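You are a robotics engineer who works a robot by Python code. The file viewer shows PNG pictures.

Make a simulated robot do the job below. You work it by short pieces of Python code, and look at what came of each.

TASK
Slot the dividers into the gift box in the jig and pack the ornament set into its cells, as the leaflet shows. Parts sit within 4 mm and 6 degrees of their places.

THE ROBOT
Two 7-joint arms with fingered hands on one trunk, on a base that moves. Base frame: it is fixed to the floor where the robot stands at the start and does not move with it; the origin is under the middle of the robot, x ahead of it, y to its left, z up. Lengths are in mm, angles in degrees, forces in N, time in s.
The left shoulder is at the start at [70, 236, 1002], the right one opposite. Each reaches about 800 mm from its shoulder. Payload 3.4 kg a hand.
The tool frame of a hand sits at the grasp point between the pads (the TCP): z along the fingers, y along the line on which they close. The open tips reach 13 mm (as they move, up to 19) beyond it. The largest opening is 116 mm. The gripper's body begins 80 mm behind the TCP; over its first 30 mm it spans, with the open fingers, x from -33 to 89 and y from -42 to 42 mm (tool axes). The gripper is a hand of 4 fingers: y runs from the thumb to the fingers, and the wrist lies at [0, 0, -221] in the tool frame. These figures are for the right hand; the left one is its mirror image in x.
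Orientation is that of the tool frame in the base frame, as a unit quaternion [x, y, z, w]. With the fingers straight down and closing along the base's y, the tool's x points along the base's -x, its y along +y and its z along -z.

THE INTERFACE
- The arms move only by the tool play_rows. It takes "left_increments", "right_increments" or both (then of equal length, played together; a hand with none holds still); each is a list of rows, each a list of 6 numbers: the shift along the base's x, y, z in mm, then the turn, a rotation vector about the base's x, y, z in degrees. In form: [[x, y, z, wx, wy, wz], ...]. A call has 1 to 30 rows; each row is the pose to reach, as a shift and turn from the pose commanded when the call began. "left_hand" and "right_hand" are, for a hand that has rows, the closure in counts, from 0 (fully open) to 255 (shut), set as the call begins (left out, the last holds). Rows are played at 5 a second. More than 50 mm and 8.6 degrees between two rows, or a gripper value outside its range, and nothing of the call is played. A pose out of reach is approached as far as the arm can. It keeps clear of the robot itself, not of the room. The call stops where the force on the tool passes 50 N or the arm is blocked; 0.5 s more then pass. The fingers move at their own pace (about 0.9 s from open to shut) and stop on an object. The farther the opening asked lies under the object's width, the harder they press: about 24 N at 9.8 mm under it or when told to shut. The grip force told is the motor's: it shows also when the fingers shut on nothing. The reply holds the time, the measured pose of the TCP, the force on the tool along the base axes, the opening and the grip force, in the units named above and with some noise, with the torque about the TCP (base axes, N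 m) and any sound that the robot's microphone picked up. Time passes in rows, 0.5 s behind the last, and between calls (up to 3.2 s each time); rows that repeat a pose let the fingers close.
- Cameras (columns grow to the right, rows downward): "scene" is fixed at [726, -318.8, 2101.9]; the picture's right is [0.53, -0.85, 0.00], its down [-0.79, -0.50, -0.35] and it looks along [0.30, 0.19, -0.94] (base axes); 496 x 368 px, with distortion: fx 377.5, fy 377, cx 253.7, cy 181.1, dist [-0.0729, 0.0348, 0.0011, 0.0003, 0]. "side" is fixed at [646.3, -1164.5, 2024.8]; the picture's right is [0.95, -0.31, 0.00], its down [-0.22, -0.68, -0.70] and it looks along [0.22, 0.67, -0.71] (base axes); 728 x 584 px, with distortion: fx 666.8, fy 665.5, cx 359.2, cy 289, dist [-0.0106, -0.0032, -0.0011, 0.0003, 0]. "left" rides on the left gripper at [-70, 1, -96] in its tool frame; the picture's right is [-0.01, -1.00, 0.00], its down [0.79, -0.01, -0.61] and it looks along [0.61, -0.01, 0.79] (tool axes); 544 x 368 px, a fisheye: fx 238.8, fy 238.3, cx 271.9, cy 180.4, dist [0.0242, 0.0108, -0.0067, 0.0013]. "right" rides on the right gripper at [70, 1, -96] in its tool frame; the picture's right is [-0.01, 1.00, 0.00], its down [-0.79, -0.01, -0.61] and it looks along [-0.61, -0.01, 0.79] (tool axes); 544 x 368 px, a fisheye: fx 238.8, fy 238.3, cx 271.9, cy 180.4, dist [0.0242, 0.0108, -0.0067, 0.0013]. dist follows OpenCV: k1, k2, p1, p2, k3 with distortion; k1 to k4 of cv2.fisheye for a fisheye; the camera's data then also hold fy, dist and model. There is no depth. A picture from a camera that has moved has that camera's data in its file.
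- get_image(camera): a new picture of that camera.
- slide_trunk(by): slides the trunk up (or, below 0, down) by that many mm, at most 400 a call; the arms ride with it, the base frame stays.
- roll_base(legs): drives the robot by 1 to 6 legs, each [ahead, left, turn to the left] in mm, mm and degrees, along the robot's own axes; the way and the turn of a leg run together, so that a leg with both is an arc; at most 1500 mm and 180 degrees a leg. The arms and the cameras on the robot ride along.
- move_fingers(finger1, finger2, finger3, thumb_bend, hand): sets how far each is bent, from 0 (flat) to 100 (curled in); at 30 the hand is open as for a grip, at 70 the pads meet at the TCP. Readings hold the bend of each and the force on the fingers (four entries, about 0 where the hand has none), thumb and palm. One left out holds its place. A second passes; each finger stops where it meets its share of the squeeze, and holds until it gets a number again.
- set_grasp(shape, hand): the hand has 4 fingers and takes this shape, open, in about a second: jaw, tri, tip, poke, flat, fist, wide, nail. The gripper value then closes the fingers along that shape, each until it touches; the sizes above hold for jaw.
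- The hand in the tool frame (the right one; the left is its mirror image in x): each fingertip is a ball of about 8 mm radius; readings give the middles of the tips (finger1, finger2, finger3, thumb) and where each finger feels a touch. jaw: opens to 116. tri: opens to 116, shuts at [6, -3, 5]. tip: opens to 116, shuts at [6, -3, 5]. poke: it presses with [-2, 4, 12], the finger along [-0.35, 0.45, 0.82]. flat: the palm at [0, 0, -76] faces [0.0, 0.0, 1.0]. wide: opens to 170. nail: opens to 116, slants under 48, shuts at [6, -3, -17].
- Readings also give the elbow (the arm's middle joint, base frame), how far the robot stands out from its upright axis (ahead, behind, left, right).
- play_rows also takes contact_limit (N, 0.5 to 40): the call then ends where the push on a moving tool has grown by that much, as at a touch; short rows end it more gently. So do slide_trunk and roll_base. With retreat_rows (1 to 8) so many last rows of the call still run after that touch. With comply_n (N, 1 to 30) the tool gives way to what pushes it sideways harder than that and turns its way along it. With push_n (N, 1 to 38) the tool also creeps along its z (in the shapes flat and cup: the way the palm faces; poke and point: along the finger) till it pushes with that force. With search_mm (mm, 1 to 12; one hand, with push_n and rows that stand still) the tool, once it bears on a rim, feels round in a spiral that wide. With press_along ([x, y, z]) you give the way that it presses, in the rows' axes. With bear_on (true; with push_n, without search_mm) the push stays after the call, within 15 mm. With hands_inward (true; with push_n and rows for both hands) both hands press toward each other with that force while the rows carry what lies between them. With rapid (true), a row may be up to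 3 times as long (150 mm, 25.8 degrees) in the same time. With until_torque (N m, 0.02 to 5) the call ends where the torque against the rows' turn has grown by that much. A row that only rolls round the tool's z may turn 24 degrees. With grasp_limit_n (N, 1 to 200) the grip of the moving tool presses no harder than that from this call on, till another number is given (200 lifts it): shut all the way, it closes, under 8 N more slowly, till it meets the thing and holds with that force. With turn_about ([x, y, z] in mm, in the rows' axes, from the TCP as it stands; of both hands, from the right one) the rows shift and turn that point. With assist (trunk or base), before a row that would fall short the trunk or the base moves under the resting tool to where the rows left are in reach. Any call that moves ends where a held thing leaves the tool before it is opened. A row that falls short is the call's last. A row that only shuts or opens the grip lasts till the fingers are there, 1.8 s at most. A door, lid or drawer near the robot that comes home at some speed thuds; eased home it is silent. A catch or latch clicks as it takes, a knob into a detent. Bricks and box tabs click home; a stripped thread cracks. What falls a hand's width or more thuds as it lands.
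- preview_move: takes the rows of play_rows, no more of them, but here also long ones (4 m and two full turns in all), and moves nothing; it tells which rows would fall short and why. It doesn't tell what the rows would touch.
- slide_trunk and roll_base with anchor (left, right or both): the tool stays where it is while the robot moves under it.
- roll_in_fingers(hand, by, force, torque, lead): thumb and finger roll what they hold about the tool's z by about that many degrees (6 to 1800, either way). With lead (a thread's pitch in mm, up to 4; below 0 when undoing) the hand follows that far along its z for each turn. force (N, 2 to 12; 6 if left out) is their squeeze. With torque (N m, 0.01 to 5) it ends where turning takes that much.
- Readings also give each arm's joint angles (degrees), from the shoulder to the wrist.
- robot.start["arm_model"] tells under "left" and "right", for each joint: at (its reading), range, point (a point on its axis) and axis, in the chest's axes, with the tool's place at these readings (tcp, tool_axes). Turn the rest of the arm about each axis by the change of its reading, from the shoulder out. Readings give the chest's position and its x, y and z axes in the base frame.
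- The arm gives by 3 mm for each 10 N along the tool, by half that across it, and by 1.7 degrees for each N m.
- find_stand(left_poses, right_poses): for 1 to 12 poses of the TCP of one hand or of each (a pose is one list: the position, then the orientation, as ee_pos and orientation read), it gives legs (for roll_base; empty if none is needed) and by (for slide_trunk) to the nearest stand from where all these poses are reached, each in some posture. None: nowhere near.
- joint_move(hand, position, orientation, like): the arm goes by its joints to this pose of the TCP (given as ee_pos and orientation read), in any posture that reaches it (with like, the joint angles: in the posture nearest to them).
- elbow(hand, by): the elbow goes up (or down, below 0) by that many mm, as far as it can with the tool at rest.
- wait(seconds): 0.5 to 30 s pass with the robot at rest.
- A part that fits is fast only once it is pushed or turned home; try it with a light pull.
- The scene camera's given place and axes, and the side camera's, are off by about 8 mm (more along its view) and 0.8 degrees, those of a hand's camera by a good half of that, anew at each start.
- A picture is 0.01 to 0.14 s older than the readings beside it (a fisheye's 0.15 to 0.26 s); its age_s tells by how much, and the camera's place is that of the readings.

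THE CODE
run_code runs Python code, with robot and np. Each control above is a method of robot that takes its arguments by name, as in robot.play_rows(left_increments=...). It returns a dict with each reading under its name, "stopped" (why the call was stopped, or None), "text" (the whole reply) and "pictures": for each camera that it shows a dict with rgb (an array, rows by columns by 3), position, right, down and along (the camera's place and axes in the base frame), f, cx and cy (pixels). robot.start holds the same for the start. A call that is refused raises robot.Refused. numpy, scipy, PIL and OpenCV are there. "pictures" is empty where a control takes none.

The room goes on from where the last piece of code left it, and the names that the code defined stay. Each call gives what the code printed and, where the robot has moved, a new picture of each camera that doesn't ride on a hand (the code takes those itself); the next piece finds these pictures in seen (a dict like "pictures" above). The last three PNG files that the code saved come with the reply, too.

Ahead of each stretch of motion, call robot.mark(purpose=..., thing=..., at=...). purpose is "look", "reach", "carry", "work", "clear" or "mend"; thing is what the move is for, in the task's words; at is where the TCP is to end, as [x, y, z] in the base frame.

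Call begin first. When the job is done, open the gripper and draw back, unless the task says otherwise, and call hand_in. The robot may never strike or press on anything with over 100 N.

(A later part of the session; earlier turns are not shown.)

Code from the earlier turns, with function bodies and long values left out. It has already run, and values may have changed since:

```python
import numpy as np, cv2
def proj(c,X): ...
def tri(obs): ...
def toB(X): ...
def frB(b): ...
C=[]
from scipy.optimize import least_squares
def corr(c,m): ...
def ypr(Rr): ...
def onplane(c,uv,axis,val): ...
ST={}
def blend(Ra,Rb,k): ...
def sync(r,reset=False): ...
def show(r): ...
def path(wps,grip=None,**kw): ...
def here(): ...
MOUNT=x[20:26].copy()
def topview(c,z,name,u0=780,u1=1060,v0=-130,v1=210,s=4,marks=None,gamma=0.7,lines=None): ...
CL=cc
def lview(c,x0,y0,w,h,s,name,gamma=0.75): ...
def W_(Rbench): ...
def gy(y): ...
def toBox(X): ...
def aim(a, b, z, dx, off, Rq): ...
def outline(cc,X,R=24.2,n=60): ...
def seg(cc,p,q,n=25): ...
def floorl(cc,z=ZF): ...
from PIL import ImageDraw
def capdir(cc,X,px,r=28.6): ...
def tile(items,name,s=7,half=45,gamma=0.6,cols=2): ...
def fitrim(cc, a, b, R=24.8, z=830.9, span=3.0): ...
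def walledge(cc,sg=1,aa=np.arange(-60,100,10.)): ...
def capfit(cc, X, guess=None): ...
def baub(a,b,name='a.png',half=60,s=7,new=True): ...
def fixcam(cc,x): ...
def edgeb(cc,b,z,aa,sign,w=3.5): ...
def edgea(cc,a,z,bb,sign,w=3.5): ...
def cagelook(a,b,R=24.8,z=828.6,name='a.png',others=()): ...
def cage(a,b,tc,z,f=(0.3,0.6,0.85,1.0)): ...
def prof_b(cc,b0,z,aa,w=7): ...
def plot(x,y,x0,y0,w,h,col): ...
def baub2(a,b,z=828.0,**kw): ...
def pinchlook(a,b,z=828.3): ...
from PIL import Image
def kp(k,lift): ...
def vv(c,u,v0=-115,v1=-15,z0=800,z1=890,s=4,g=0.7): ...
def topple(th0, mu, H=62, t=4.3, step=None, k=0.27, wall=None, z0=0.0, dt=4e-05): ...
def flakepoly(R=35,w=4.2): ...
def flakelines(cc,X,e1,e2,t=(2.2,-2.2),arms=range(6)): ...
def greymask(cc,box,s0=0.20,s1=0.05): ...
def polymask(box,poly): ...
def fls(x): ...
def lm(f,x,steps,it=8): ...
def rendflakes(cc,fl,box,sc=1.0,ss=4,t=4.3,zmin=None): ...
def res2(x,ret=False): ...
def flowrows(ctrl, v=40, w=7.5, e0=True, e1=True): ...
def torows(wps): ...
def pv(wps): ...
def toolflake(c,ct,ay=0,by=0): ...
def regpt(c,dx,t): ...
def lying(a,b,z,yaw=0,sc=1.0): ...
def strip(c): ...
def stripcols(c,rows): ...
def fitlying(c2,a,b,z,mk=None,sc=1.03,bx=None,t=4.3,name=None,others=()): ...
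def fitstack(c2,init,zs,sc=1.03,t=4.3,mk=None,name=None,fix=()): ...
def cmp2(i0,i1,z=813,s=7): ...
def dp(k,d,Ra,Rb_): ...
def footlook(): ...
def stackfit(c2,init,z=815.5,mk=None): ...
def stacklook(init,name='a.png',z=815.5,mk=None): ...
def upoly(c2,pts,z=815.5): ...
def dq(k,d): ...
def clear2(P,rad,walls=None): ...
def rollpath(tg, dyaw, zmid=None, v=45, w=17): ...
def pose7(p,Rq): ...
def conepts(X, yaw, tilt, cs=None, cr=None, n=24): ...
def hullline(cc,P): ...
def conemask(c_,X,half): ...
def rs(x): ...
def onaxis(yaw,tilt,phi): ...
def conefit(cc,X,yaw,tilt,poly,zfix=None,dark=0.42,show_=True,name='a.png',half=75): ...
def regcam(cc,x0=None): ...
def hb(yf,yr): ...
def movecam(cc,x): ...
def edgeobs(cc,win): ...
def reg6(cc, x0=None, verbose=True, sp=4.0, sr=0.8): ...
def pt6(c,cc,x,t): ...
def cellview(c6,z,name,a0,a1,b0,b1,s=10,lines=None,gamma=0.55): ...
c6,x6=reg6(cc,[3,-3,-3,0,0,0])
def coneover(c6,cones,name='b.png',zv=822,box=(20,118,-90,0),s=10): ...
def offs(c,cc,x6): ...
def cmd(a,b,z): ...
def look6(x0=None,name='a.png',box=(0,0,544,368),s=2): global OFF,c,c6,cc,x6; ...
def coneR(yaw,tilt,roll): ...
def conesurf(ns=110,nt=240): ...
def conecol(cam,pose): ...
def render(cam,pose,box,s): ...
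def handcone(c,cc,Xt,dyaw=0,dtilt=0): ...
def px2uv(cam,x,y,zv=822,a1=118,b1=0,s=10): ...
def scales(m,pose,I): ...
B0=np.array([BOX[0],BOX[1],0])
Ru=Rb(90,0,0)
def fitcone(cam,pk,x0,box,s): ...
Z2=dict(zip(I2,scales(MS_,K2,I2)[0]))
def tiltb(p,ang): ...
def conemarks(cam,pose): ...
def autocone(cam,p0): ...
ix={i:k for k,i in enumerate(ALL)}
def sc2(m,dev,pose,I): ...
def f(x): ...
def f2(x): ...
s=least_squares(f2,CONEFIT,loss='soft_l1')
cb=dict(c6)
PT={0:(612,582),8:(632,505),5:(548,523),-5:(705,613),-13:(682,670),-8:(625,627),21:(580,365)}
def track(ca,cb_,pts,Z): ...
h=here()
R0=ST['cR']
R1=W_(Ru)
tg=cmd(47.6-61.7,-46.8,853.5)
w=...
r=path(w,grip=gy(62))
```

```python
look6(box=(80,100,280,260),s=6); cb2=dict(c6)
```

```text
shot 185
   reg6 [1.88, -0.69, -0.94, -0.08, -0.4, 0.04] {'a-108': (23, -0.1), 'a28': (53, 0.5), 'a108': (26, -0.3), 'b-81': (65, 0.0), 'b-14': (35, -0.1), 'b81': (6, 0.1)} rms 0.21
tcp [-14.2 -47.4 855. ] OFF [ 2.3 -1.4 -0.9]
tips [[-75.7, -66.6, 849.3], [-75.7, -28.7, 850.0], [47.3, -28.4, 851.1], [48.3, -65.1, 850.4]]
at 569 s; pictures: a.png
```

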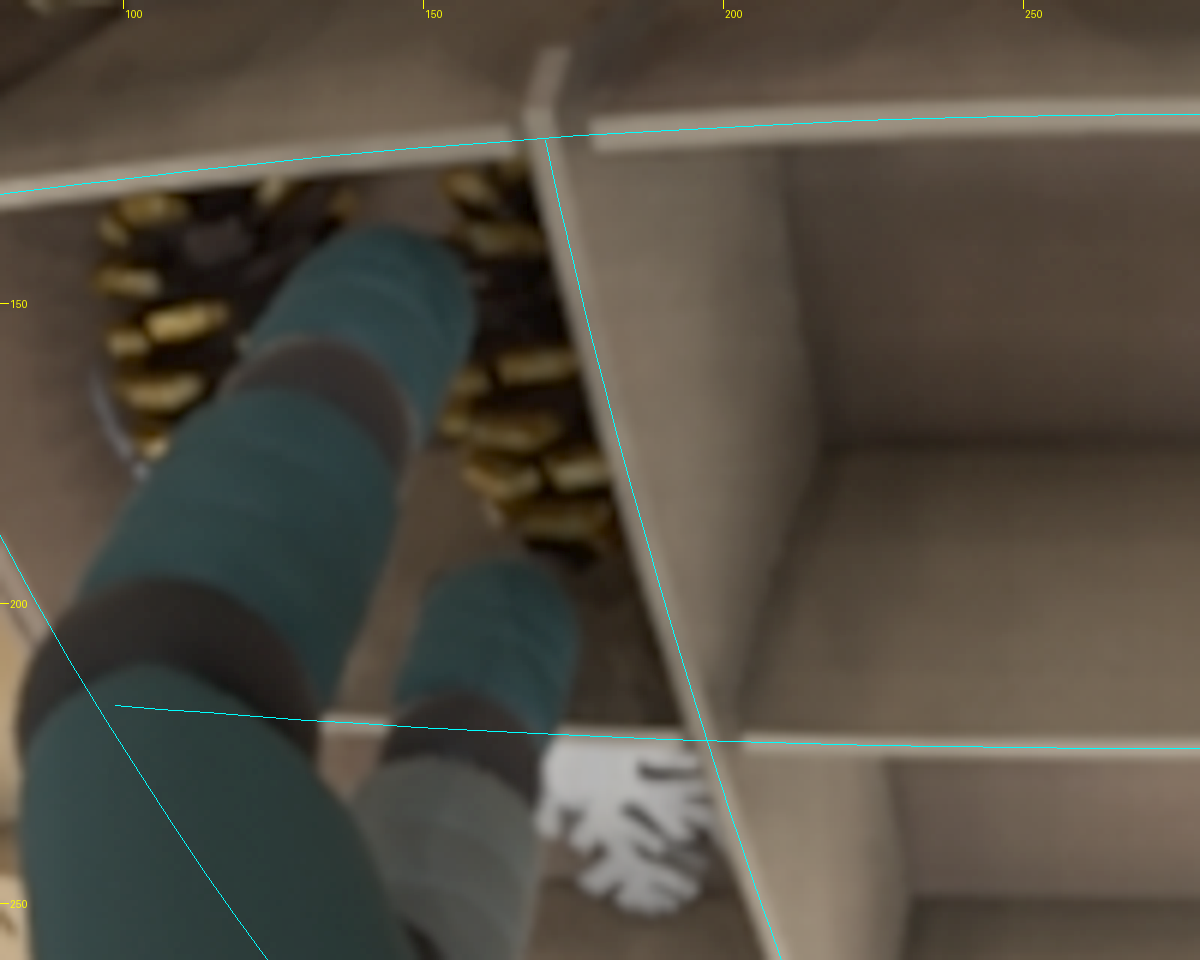

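```python
MC=s.x[:6].copy(); DEV=s.x[36:].reshape(-1,3).copy()
def fitc(cam,pk,x0,box=(80,100),s=6,th=6.9):
    I=np.array(list(pk)); UV=np.array([[box[0]+x/s-0.5,box[1]+y/s-0.5] for x,y in pk.values()])
    g=lambda p:np.r_[(proj(cam,frB(sc2(MC,DEV,p,I)+B0))-UV).ravel()/0.7,(p[2]-821.8)/0.3,(p[4]+6.6)/0.3,(p[5]-th)/0.5]
    s_=least_squares(g,x0,loss='soft_l1'); print('cone',s_.x.round(1),'rms',np.sqrt(np.mean(s_.fun**2)).round(2)); return s_.x
PT2={-13:(555,522),0:(512,430),8:(540,367),-8:(503,481),21:(503,238),26:(468,187)}
p2=fitc(c6,PT2,[47.5,-40.5,821.8,180,-6.6,6.9])
h=here()
r=path([(h+[0,0.2,-3],R1),(h+[0,0.2,-4.2],R1),(h+[0,0.2,-4.2],R1),(h+[0,0.2,-4.2],R1),(h+[0,0.2,-4.2],R1),(h+[0,0.2,-4.2],R1)],push_n=2)
```

```text
cone [ 47.6 -40.8 821.8 180.   -6.6   6.9] rms 0.74
t 570.9 stop None | est [900.3  -6.  848.2] [90.01, -0.09, -0.09] meas [900.3  -6.  848.2] F [-0.  -0.1  0. ] M [0.02, 0.01, -0.01] gap 107.9 grip 0.0 ff [0.1, 0.1, 0.0, 0.0, 0.0, 0.0]
   tips [[19.2, 61.5, 5.4], [-18.7, 61.5, 4.6], [-19.0, -61.5, 4.2], [17.7, -62.5, 5.0]] q [34.9, 74.3, -43.2, 119.8, 75.4, -90.2, -95.0] chest 1141.5 base [394.8 -58.5] 45.3
at 571 s; pictures: scene, side
```

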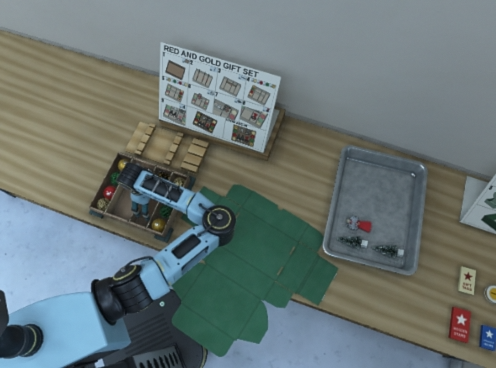

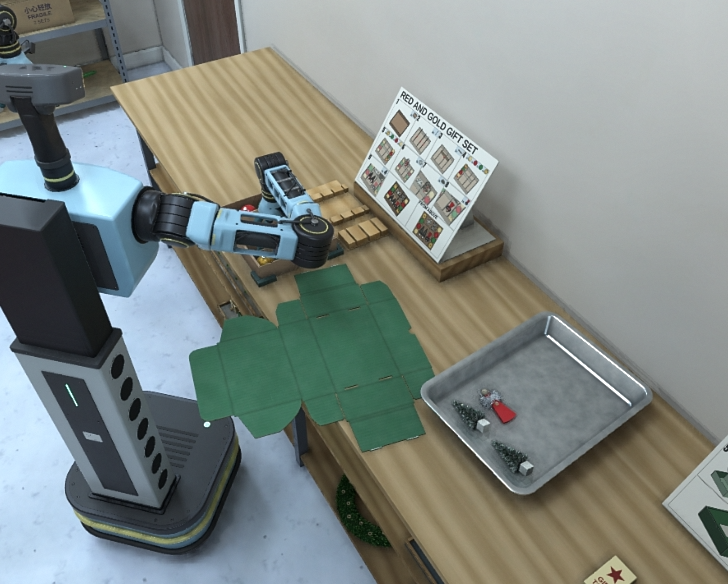

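```python
look6(box=(80,100,280,260),s=6)
PT2b={k:v for k,v in PT2.items()}
track(cb2,c6,PT2b,Z2)
```

```text
shot 186
   reg6 [1.54, -1.14, -0.65, 0.07, -0.18, 0.08] {'a-108': (23, -0.1), 'a28': (52, 0.9), 'a108': (23, -0.4), 'b-81': (56, -0.1), 'b-14': (34, 0.1)} rms 0.2
tcp [-14.5 -47.5 847.7] OFF [ 1.7 -1.  -0.6]
tips [[-76.0, -66.8, 842.2], [-76.1, -28.9, 843.0], [46.9, -28.4, 843.6], [48.0, -65.1, 842.8]]
-13 [ 48.  -29.3 835.9] [-1.8 -6.8  0. ] 0.6
0 [ 49.  -42.3 837. ] [-3.2 -2.3  0. ] 0.51
8 [ 44.8 -48.7 835. ] [-7.2 -7.5  0. ] 0.2
-8 [ 52.9 -34.7 835.6] [-3.8 -6.3  0. ] 0.86
21 [ 47.6 -61.1 830.2] [-8.1 -0.9  0. ] 0.46
26 [ 52.4 -65.2 826.3] [-2. -4.  0.] 0.76
turn -3.9
at 571 s; pictures: a.png
```

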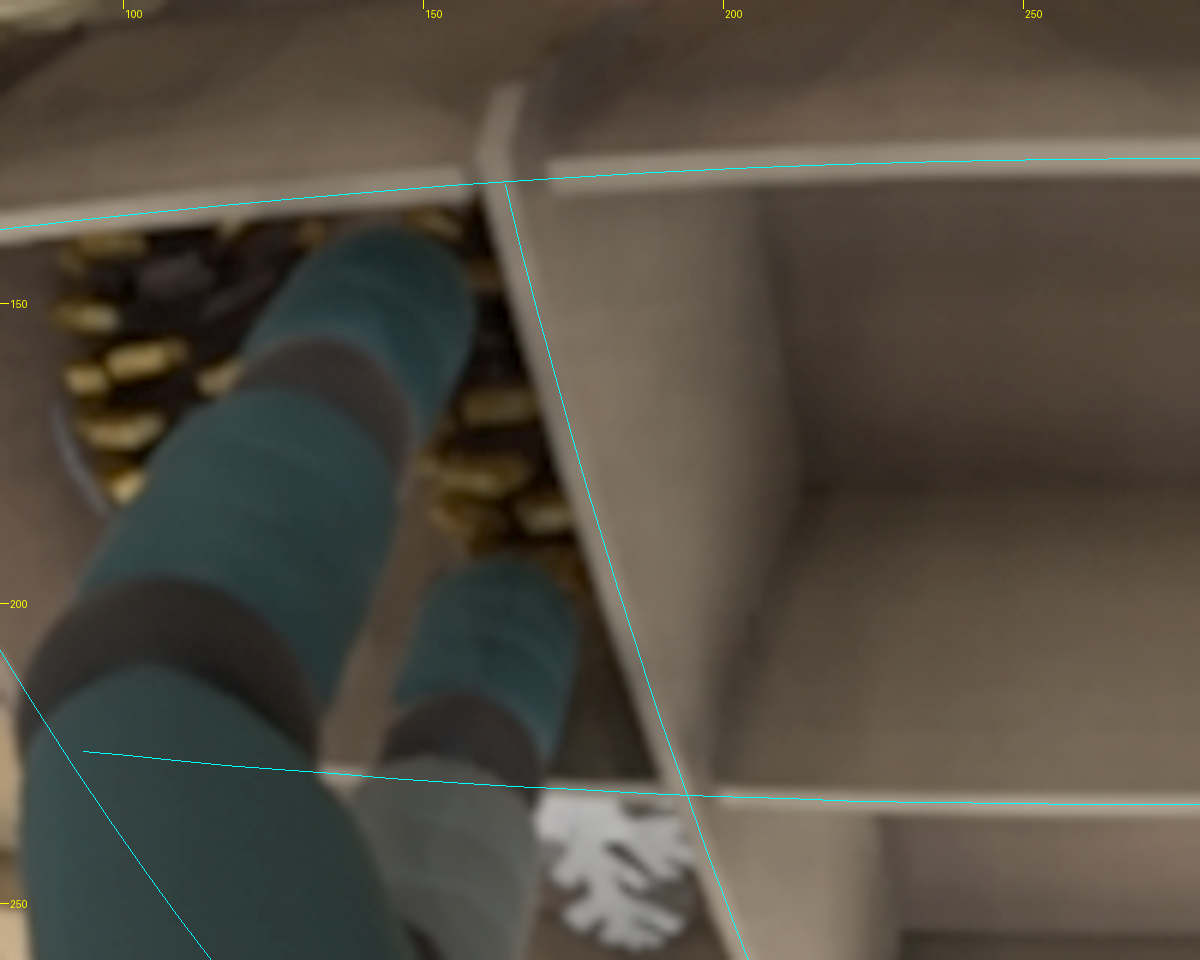

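```python
p2=fitc(c6,{0:(478,475),8:(503,407),-8:(468,520),26:(435,222)},p2)
h=here()
r=path([(h+[0.3,0,-0.5],R1)]*4+[(h+[0.4,-d,-0.5],R1) for d in (0.8,1.7,2.6,3.2)],push_n=2)
```

```text
cone [ 47.7 -40.9 821.8 179.7  -6.6   6.9] rms 0.44
t 572.6 stop None | est [900.6  -7.8 845.3] [90.15, 0.48, 0.15] meas [900.6  -7.8 845.3] F [0.1 1.3 1.2] M [0.07, -0.12, 0.11] gap 108.2 grip 0.1 ff [0.1, 0.0, 2.5, 0.0, 0.0, 0.0]
   tips [[19.2, 61.5, 5.4], [-18.7, 61.5, 4.6], [-19.3, -63.4, 4.8], [17.7, -62.5, 5.0]] q [34.3, 75.0, -43.4, 120.2, 74.7, -89.1, -95.0] chest 1141.0 base [394.8 -58.5] 45.3
at 573 s; pictures: scene, side
```

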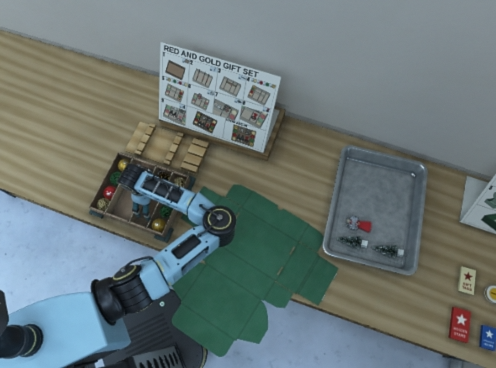

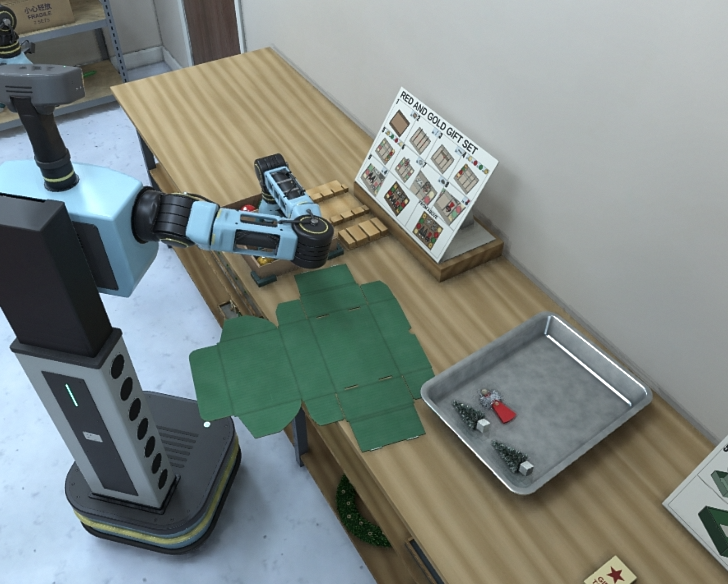

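```python
look6(box=(80,100,280,260),s=6)
```

```text
shot 187
   reg6 [1.34, -0.53, -1.96, 0.0, -0.34, -0.06] {'a-108': (23, -0.1), 'a28': (54, 0.7), 'a108': (22, -0.3), 'b-81': (51, -0.1), 'b-14': (31, 0.1)} rms 0.27
tcp [-14.  -48.8 843.4] OFF [ 2.  -0.5 -1.9]
tips [[-75.4, -68.1, 837.1], [-75.5, -30.2, 838.0], [49.4, -29.4, 839.6], [48.5, -66.4, 839.2]]
at 573 s; pictures: a.png
```

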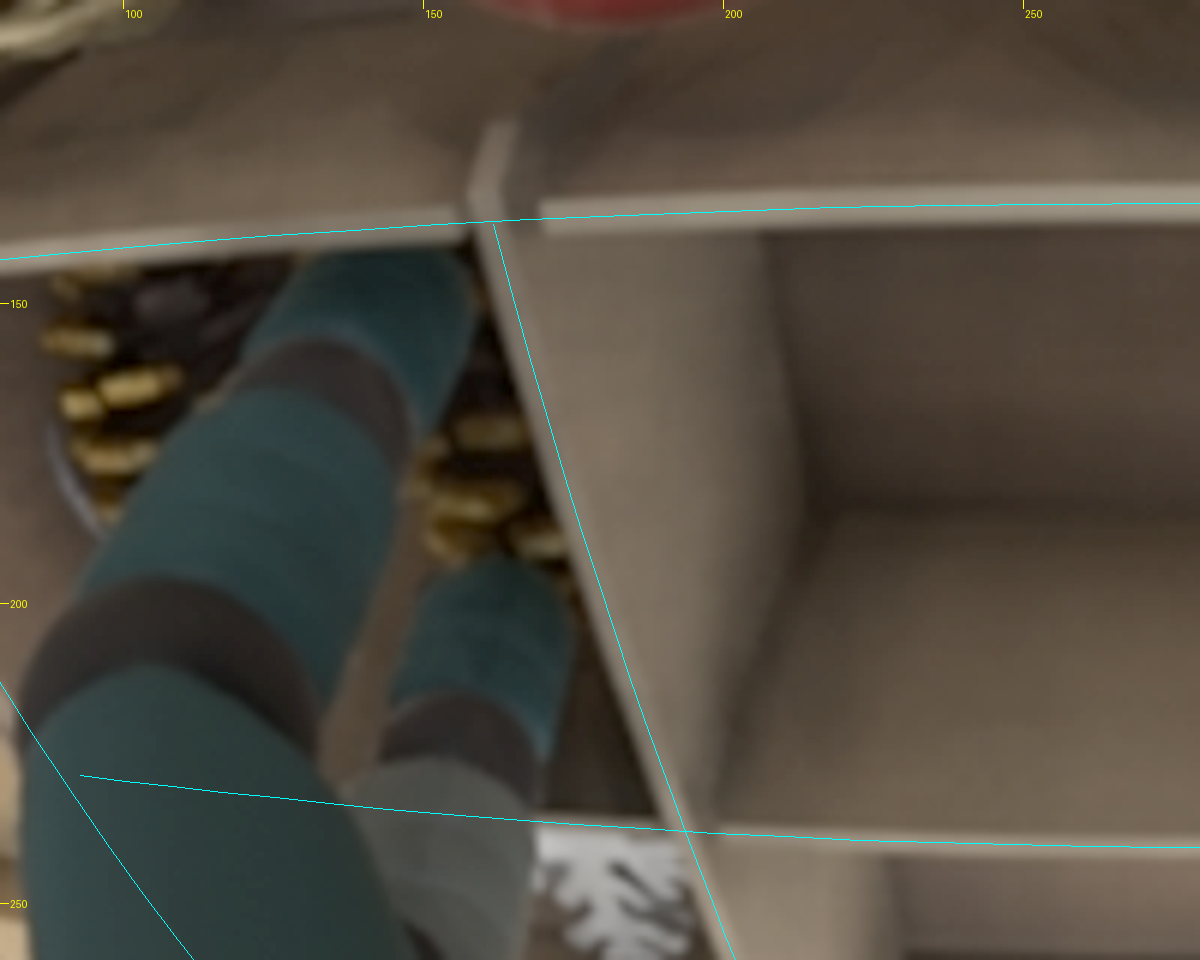

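```python
p2=fitc(c6,{0:(470,502),8:(492,433),-8:(460,543),-5:(543,540)},p2)
cq=reg6(corr(C[186],MOUNT),[1.5,-1.1,-0.6,0,0,0],verbose=False)[0]
fitc(cq,{0:(478,475),8:(503,407),-8:(468,520),-5:(548,513)},p2)
```

```text
cone [ 48.3 -41.6 821.8 178.5  -6.6   7. ] rms 0.57
cone [ 48.  -41.  821.8 178.   -6.6   6.9] rms 0.66
at 573 s; pictures: none, as the robot has not moved
```

```python
h=here(); R0=ST['cR']
r=path([(h+[0.1,-d,0],R0) for d in (0.8,1.7,2.4)])
```

```text
t 573.6 stop None | est [900.8 -10.  845.5] [90.15, 0.48, 0.15] meas [900.9  -9.9 845.4] F [-0.1  1.   2.6] M [0.08, -0.14, 0.05] gap 108.0 grip 0.0 ff [0.3, 0.1, 2.3, 0.0, 0.1, 0.0]
   tips [[19.2, 61.5, 5.4], [-18.7, 61.5, 4.6], [-18.7, -62.8, 3.9], [17.7, -62.5, 5.0]] q [33.8, 75.9, -43.3, 120.6, 75.0, -88.5, -95.2] chest 1141.0 base [394.8 -58.5] 45.3
at 574 s; pictures: scene, side
```

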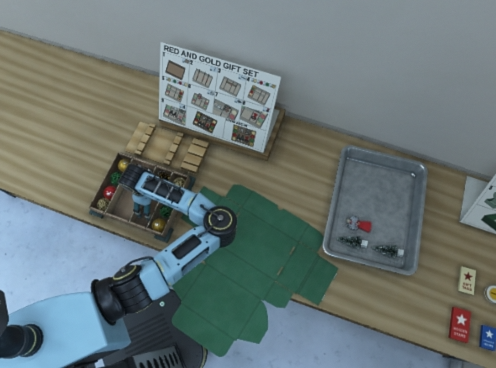

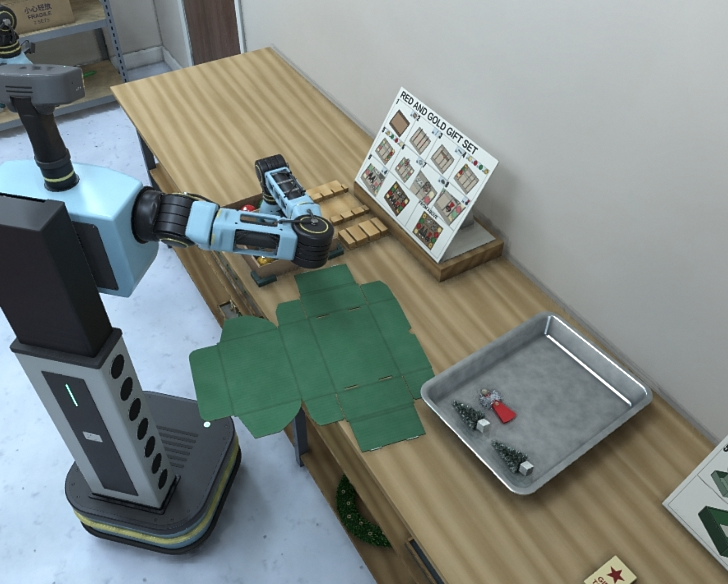

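```python
look6(box=(80,100,280,260),s=6)
```

```text
shot 188
   reg6 [1.43, -1.59, -2.24, -0.11, -0.45, -0.06] {'a-108': (22, -0.1), 'a28': (54, 0.8), 'a108': (23, -0.3), 'b-81': (52, -0.1), 'b-14': (32, 0.1)} rms 0.21
tcp [-13.5 -52.2 843.2] OFF [ 2.3 -1.6 -1.8]
tips [[-74.9, -71.5, 836.8], [-75.0, -33.6, 837.6], [49.3, -33.4, 840.3], [49.1, -69.8, 839.2]]
at 574 s; pictures: a.png
```

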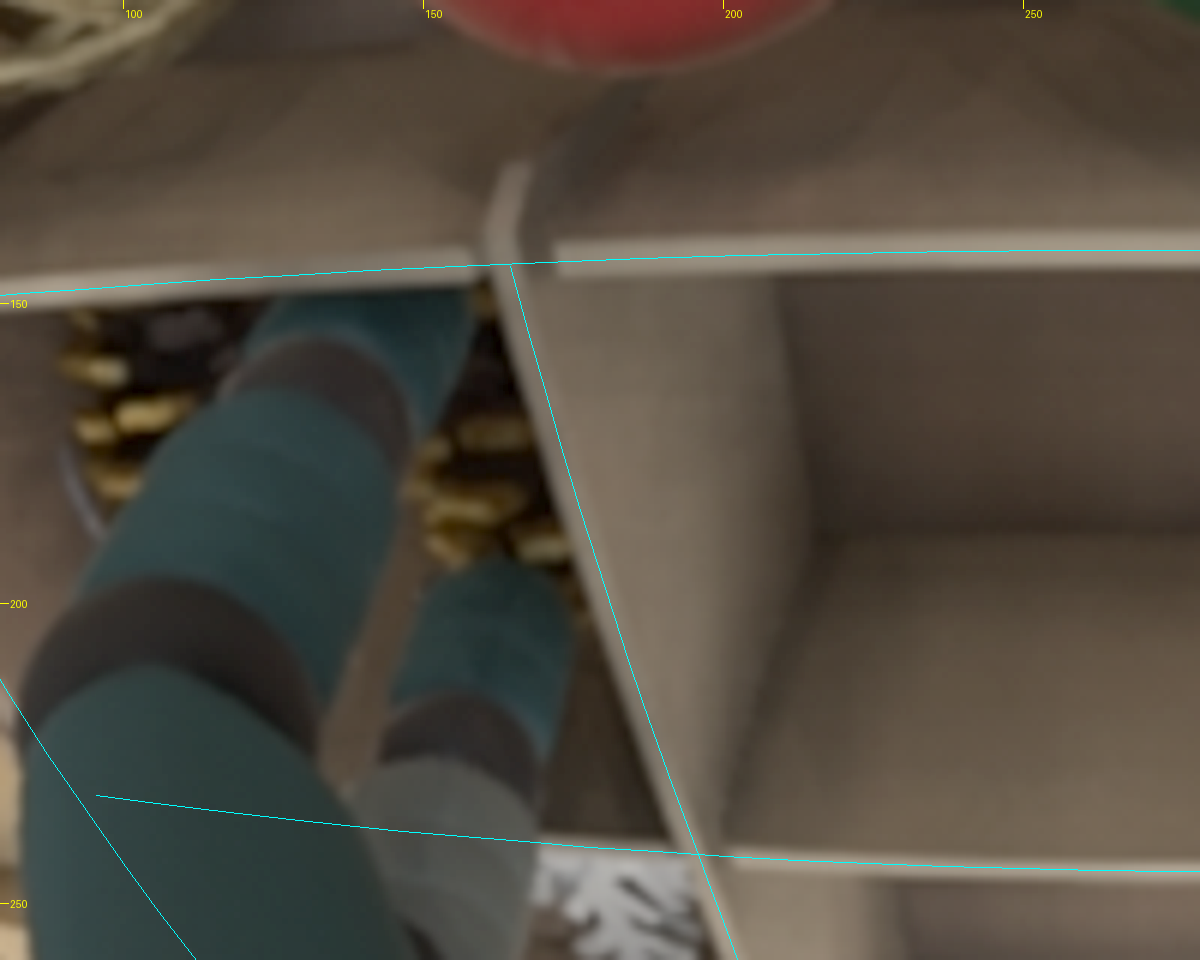

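```python
p2=fitc(c6,{0:(470,505),8:(495,435),-8:(462,547),-5:(545,545)},p2)
robot.mark(purpose='clear',thing='pine cone',at=frB(cmd(40,-12,892)).tolist())
h=here(); R0=ST['cR']; R1=W_(Ru); tg=cmd(40,-12,892)
w=[(h+[0,0.5,1.5],R0),(h+[0,1.5,7],R0),(h+[1,2.5,19],R1),(h+[7,5,34],R1),(h+(tg-h)*[0.45,0.45,0]+[0,0,45],R1),(h+(tg-h)*[0.85,0.85,1],R1),(tg,R1)]
r=path(w)
```

```text
cone [ 48.8 -44.8 821.8 178.   -6.6   7. ] rms 0.63
t 575.5 stop None | est [953.3  29.2 893.8] [90.03, -0.3, -0.16] meas [952.9  28.8 893.8] F [-0.1  0.1  0.5] M [-0.01, 0.01, 0.03] gap 107.9 grip 0.0 ff [0.1, 0.0, 0.0, 0.1, 0.0, 0.1]
   tips [[19.2, 61.5, 5.4], [-18.7, 61.5, 4.6], [-19.6, -62.4, 3.5], [17.7, -62.5, 5.0]] q [46.7, 63.1, -41.8, 105.1, 74.6, -102.4, -102.3] chest 1141.0 base [394.8 -58.5] 45.3
at 575 s; pictures: scene, side
```

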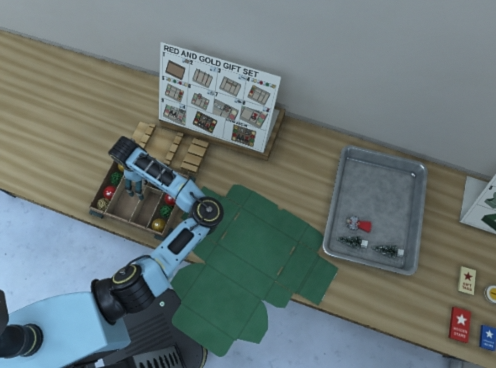

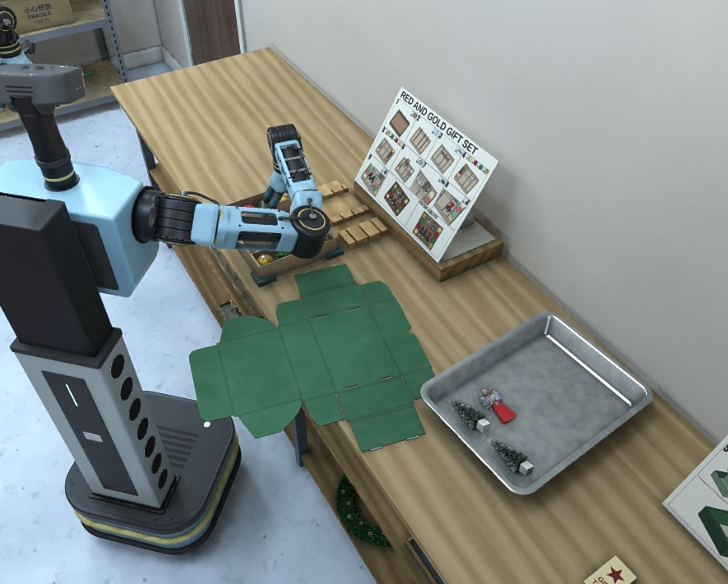

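```python
look6(box=(130,0,350,160),s=5)
def autoc(cam,p0,th):
    g=cam['rgb'].astype(float); gold=np.clip((g[...,0]+g[...,1])/2-g[...,2]-22,0,None); p=np.array(p0,float)
    for it in range(6):
        I,_=conemarks(cam,p); I=np.array([i for i in I if i in ix]); uv=proj(cam,frB(sc2(MC,DEV,p,I)+B0)); II=[];UV=[]
        for i,q in zip(I,uv):
            x0,y0=np.round(q).astype(int)
            if y0<5: continue
            yy,xx=np.mgrid[y0-4:y0+5,x0-8:x0+9]; wgt=gold[yy,xx]*np.exp(-((xx-q[0])/6)**2/2-((yy-q[1])/2.5)**2/2)
            if wgt.sum()>120: II.append(i); UV.append([(wgt*xx).sum()/wgt.sum(),(wgt*yy).sum()/wgt.sum()])
        II=np.array(II); UV=np.array(UV)
        s_=least_squares(lambda p:np.r_[(proj(cam,frB(sc2(MC,DEV,p,II)+B0))-UV).ravel(),(p[2]-821.8)/0.3,(p[4]+6.6)/0.3,(p[5]-th)/0.5],p,loss='soft_l1'); p=s_.x
    print('cone',p.round(1),len(II),'rms',np.sqrt(np.mean(s_.fun**2)).round(2)); return p
p1=autoc(c6,[89.7,-45.4,821.8,181.7,-6.6,-77.4],-77.4); p2=autoc(c6,[48.3,-44.2,821.8,180,-6.6,6.9],6.9)
coneover(c6,[(p1[0],p1[1],821,p1[3],-6),(p2[0],p2[1],821,p2[3],-6)])
```

```text
shot 189
   reg6 [-1.18, -3.65, -2.1, 0.2, 0.01, 0.0] {'a-108': (32, -0.0), 'a28': (64, 0.4), 'a108': (59, -0.3), 'b-81': (63, -0.1), 'b-14': (48, 0.1), 'b81': (26, 0.1)} rms 0.17
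tcp [ 35.5 -14.6 891.9] OFF [-1.7 -3.8 -1.8]
tips [[-26.0, -33.9, 886.9], [-26.0, 4.0, 887.7], [97.9, 5.0, 888.1], [98.0, -32.3, 886.6]]
cone [ 90.  -45.5 821.8 181.6  -6.6 -77.4] 20 rms 0.57
cone [ 47.4 -45.2 821.8 178.5  -6.6   7. ] 16 rms 0.97
at 575 s; pictures: a.png, b.png
```

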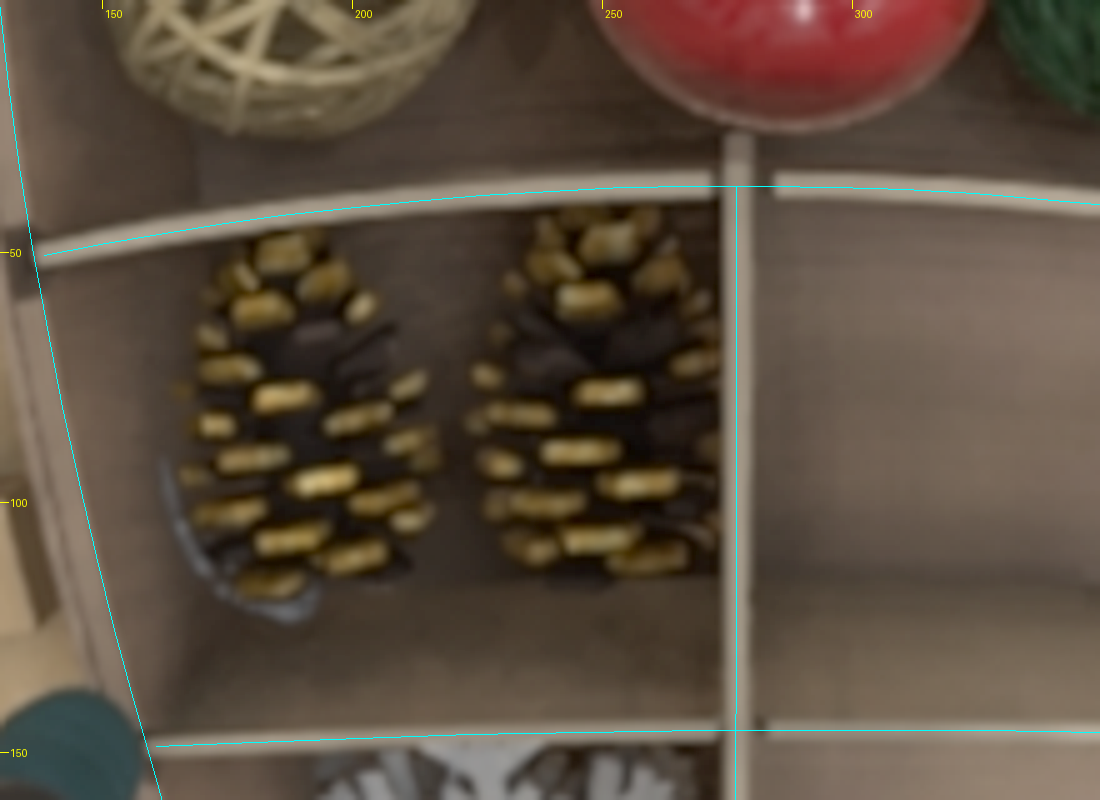

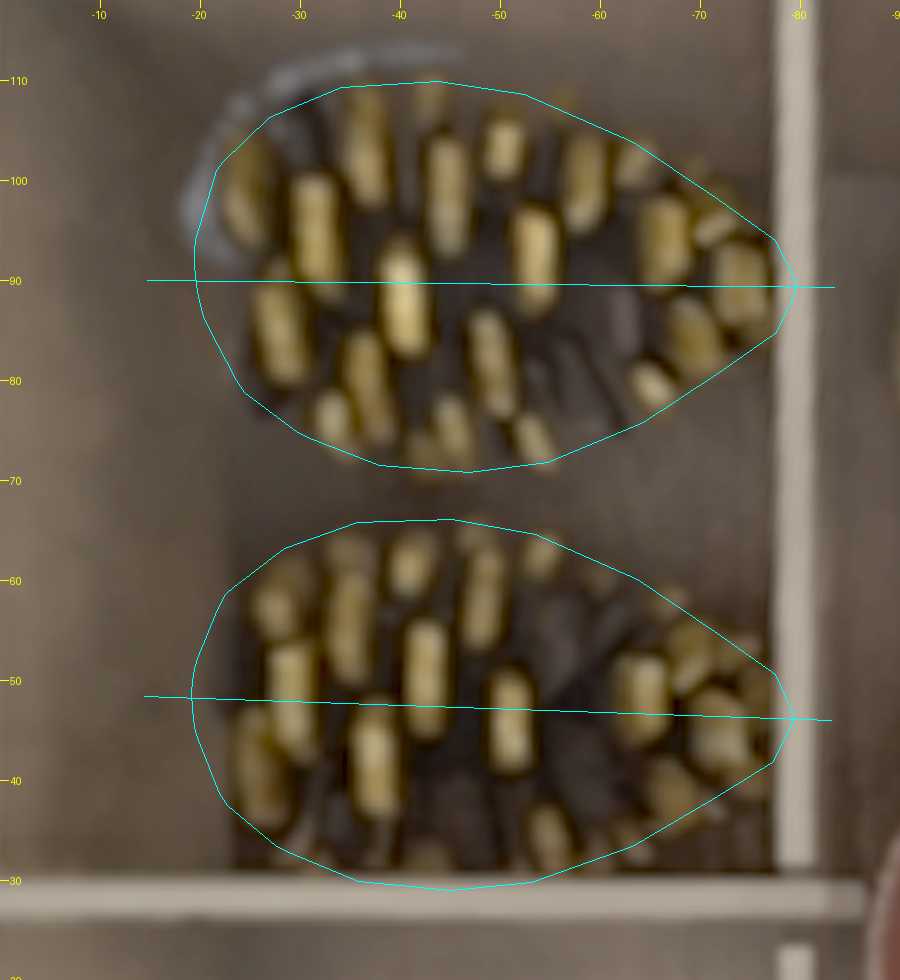

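```python
good=[]
for k,ck in enumerate(C):
    try:
        cc_=corr(ck,MOUNT); X=frB([[1070,-720,812]]); d=(X-cc_['position'])[0]
        if d@cc_['along']/np.linalg.norm(d)>0.5:
            uv=proj(cc_,X)[0]
            if 10<uv[1]<330 and np.linalg.norm(d)<330: good.append(k); print(k,toB(cc_['position']),ypr(ck['R']),uv.round(),round(np.linalg.norm(d)))
    except Exception as e: pass
```

```text
25 [1212.  -680.8 1040.2] [-90.68, 0.03, 0.16] [135.  79.] 272
40 [1201.8 -587.7 1013. ] [-90.07, -0.17, 0.18] [154. 166.] 274
41 [1207.9 -600.   962.4] [-90.08, -0.28, 0.0] [125. 185.] 237
42 [1207.8 -600.   962.5] [-90.07, -0.27, 0.0] [125. 185.] 237
43 [1206.1 -596.4  930.5] [-89.96, 0.19, 0.09] [110. 213.] 219
73 [1144.3 -690.1  961.9] [-90.02, 0.1, 0.17] [160.  80.] 170
81 [1136.9 -605.4  960.4] [-89.8, 0.07, -0.05] [191. 182.] 199
at 575 s; pictures: none, as the robot has not moved
```

```python
o_=Image.new('RGB',(1500,1000))
for n_,(k,hw) in enumerate(((73,75),(81,60),(43,55),(41,55),(40,50),(25,50))):
    cc_=corr(C[k],MOUNT); u0,v0=proj(cc_,frB([[1050,-715,812]]))[0].round().astype(int)
    im=Image.fromarray(C[k]['rgb']).crop((u0-hw,v0-hw,u0+hw,v0+hw)).resize((500,500),Image.BICUBIC).point(lambda v:255*(v/255)**0.7); o_.paste(im,(500*(n_%3),500*(n_//3)))
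o_.save('a.png')
topview(corr(C[73],MOUNT),810,'b.png',960,1120,-790,-650,7,gamma=0.7)
topview(corr(C[81],MOUNT),810,'c.png',960,1120,-790,-650,7,gamma=0.7)
```

```text
at 575 s; pictures: a.png, b.png, c.png
```

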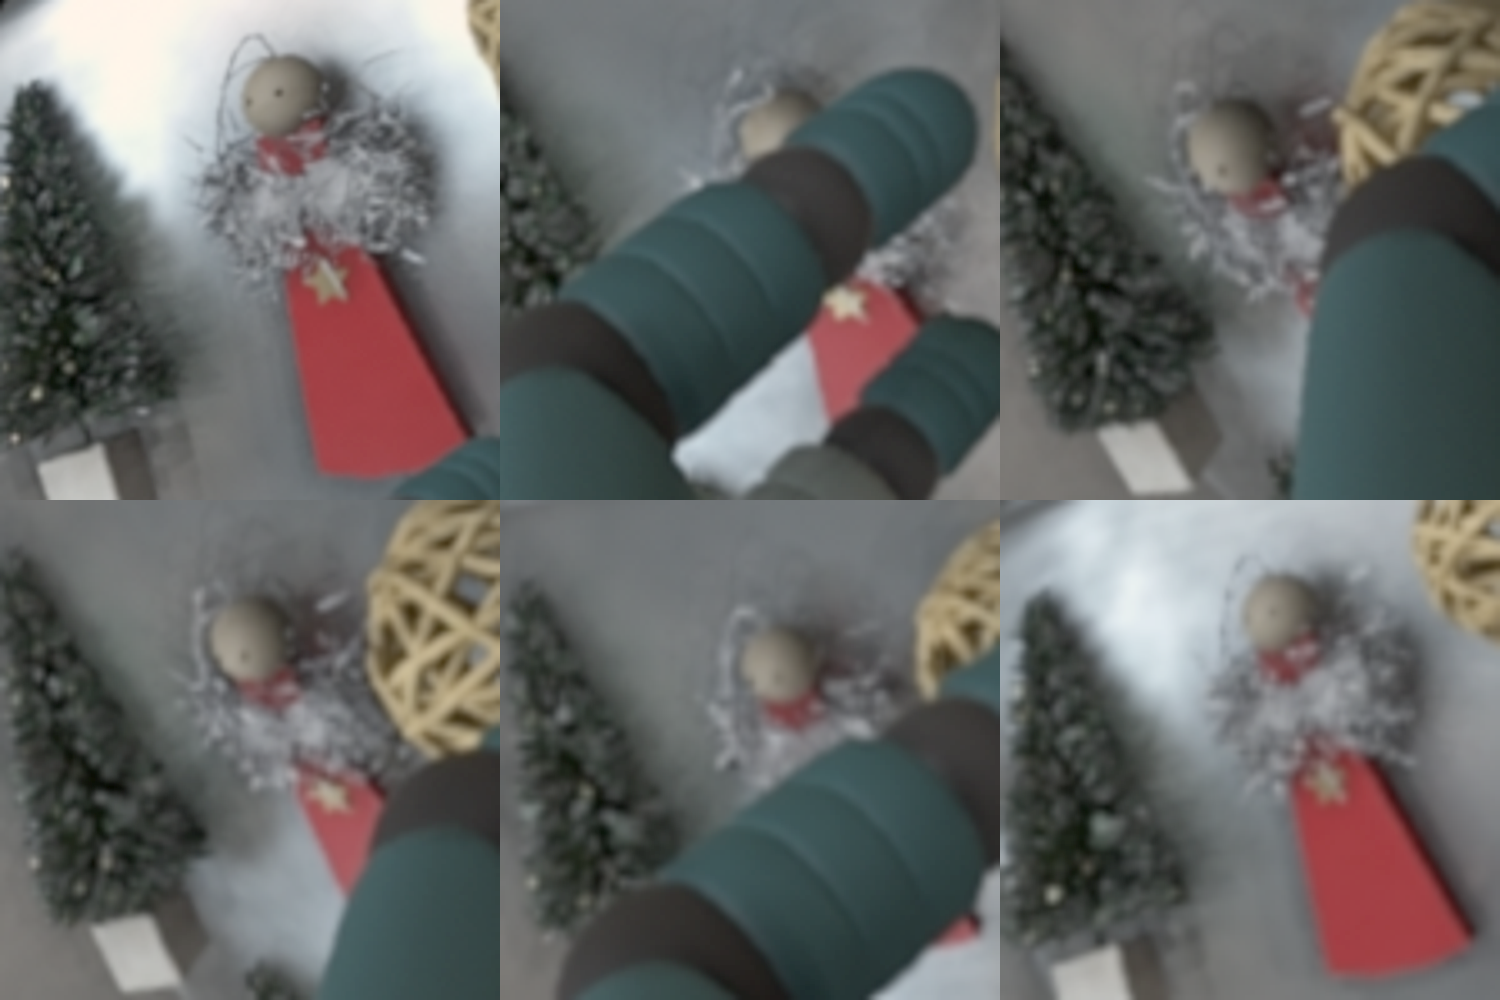

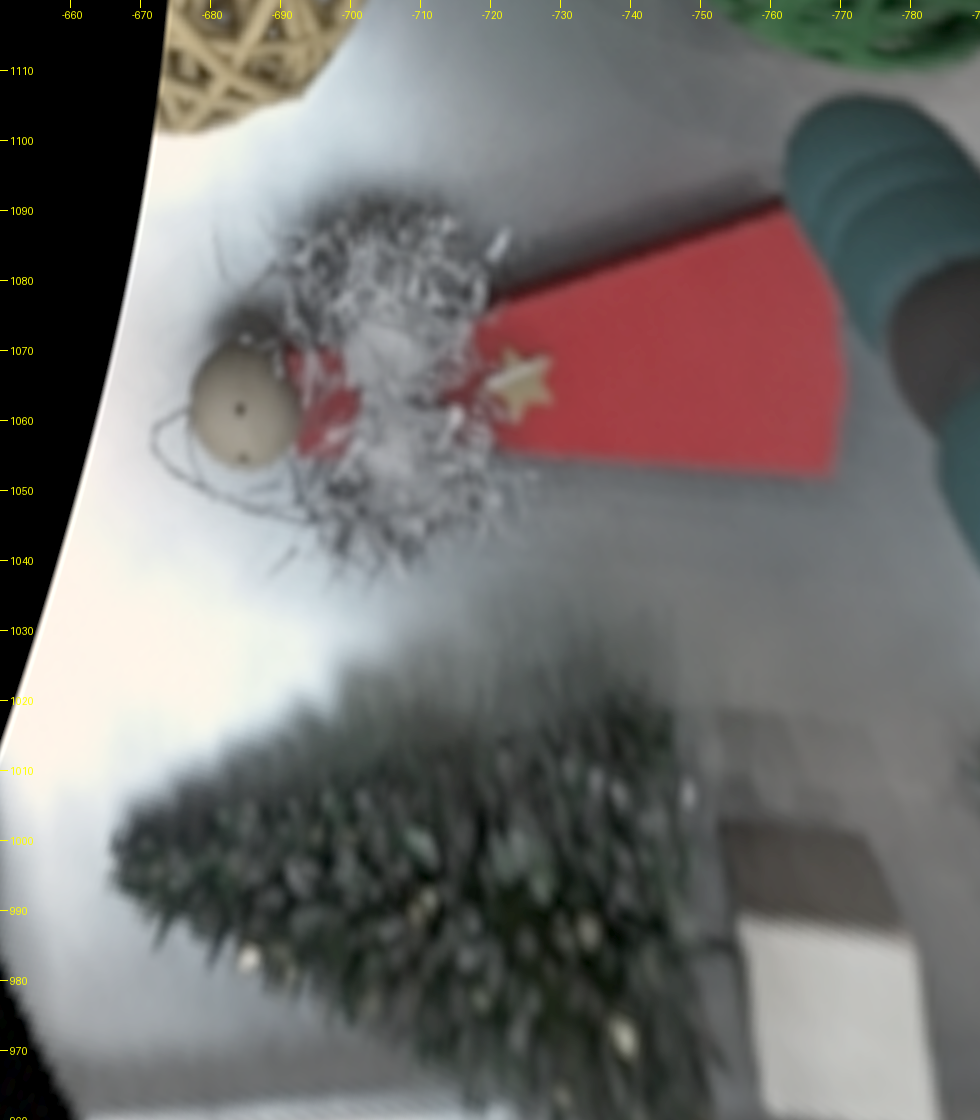

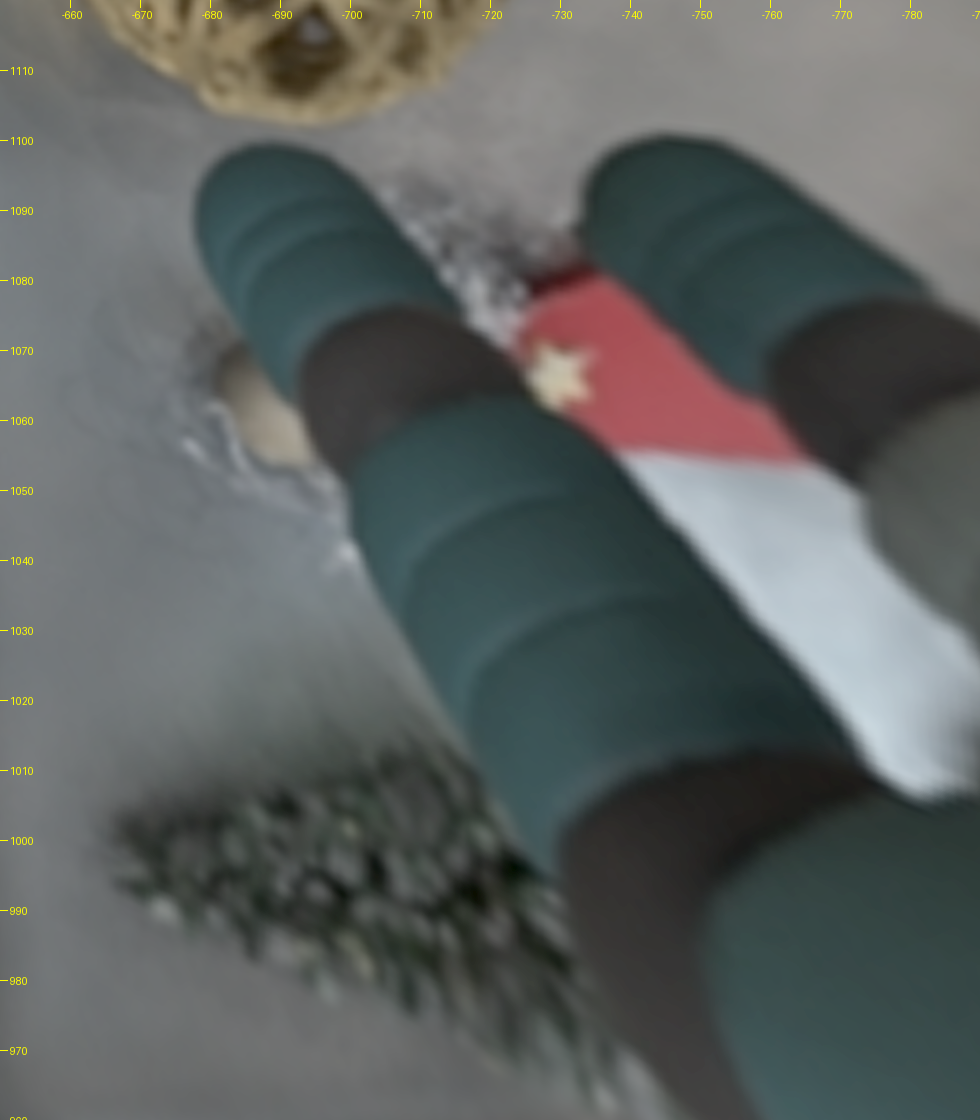

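```python
def cuv(k,hw,x,y):
    cc_=corr(C[k],MOUNT); u0,v0=proj(cc_,frB([[1050,-715,812]]))[0].round().astype(int); s=500/(2*hw)
    return cc_,np.array([u0-hw+(x%500)/s-.5,v0-hw+(y%500)/s-.5])
for nm,ob in (('head',[cuv(73,75,283,95),cuv(43,55,1231,146),cuv(41,55,249,639),cuv(40,50,779,665),cuv(25,50,1279,613)]),
              ('star',[cuv(73,75,326,282),cuv(81,60,847,302),cuv(41,55,332,796),cuv(25,50,1327,783)]),
              ('cornerL',[cuv(73,75,319,473),cuv(25,50,1331,972)]),
              ('cube1',[cuv(73,75,105,444),cuv(43,55,1157,418),cuv(41,55,150,913),cuv(25,50,1116,944)]),
              ('tip1',[cuv(73,75,33,85),cuv(43,55,1003,55),cuv(41,55,8,552),cuv(40,50,520,588),cuv(25,50,1038,595)])):
    X,e=tri(ob); print(nm,toB(X),e)
im=lview(CL,290,88,108,84,13,'a.png')
def lmark(im,name,box,s=3):
    im=Image.fromarray(im).crop(box).resize(((box[2]-box[0])*s,(box[3]-box[1])*s),Image.BICUBIC).point(lambda v:255*(v/255)**0.7); dr=ImageDraw.Draw(im)
    for x in range(box[0]//20*20+20,box[2],20): dr.line([((x-box[0])*s,0),((x-box[0])*s,8)],fill=(255,255,0)); dr.text(((x-box[0])*s-8,9),str(x),fill=(255,255,0))
    for y in range(box[1]//20*20+20,box[3],20): dr.line([(0,(y-box[1])*s),(8,(y-box[1])*s)],fill=(255,255,0)); dr.text((10,(y-box[1])*s-5),str(y),fill=(255,255,0))
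    im.save(name)
lmark(im,'b.png',(300,400,1020,1050),2)
```

```text
head [1067.8 -686.3  818.4] [array([1.6, 1.3]), array([1.3, 1.9]), array([0.5, 2.3]), array([-1.8, -3.3]), array([-0.5, -0.8])]
star [1069.1 -723.6  816.1] [array([1.7, 0.8]), array([-0.5, -0.7]), array([-0.3,  0.6]), array([-0.4, -0.5])]
cornerL [1047.9 -772.2  802.4] [array([ 0.6, -0.5]), array([-0.4,  0.4])]
cube1 [1011.8 -746.9  831. ] [array([0.6, 0.1]), array([ 0.3, -0.5]), array([-0.1,  0.6]), array([-0.5, -0.3])]
tip1 [ 999.7 -667.6  810.3] [array([0.9, 1. ]), array([-2.6, -1.2]), array([1.4, 3.6]), array([-0.2, -2.1]), array([ 0.5, -0.4])]
at 575 s; pictures: a.png, b.png
```

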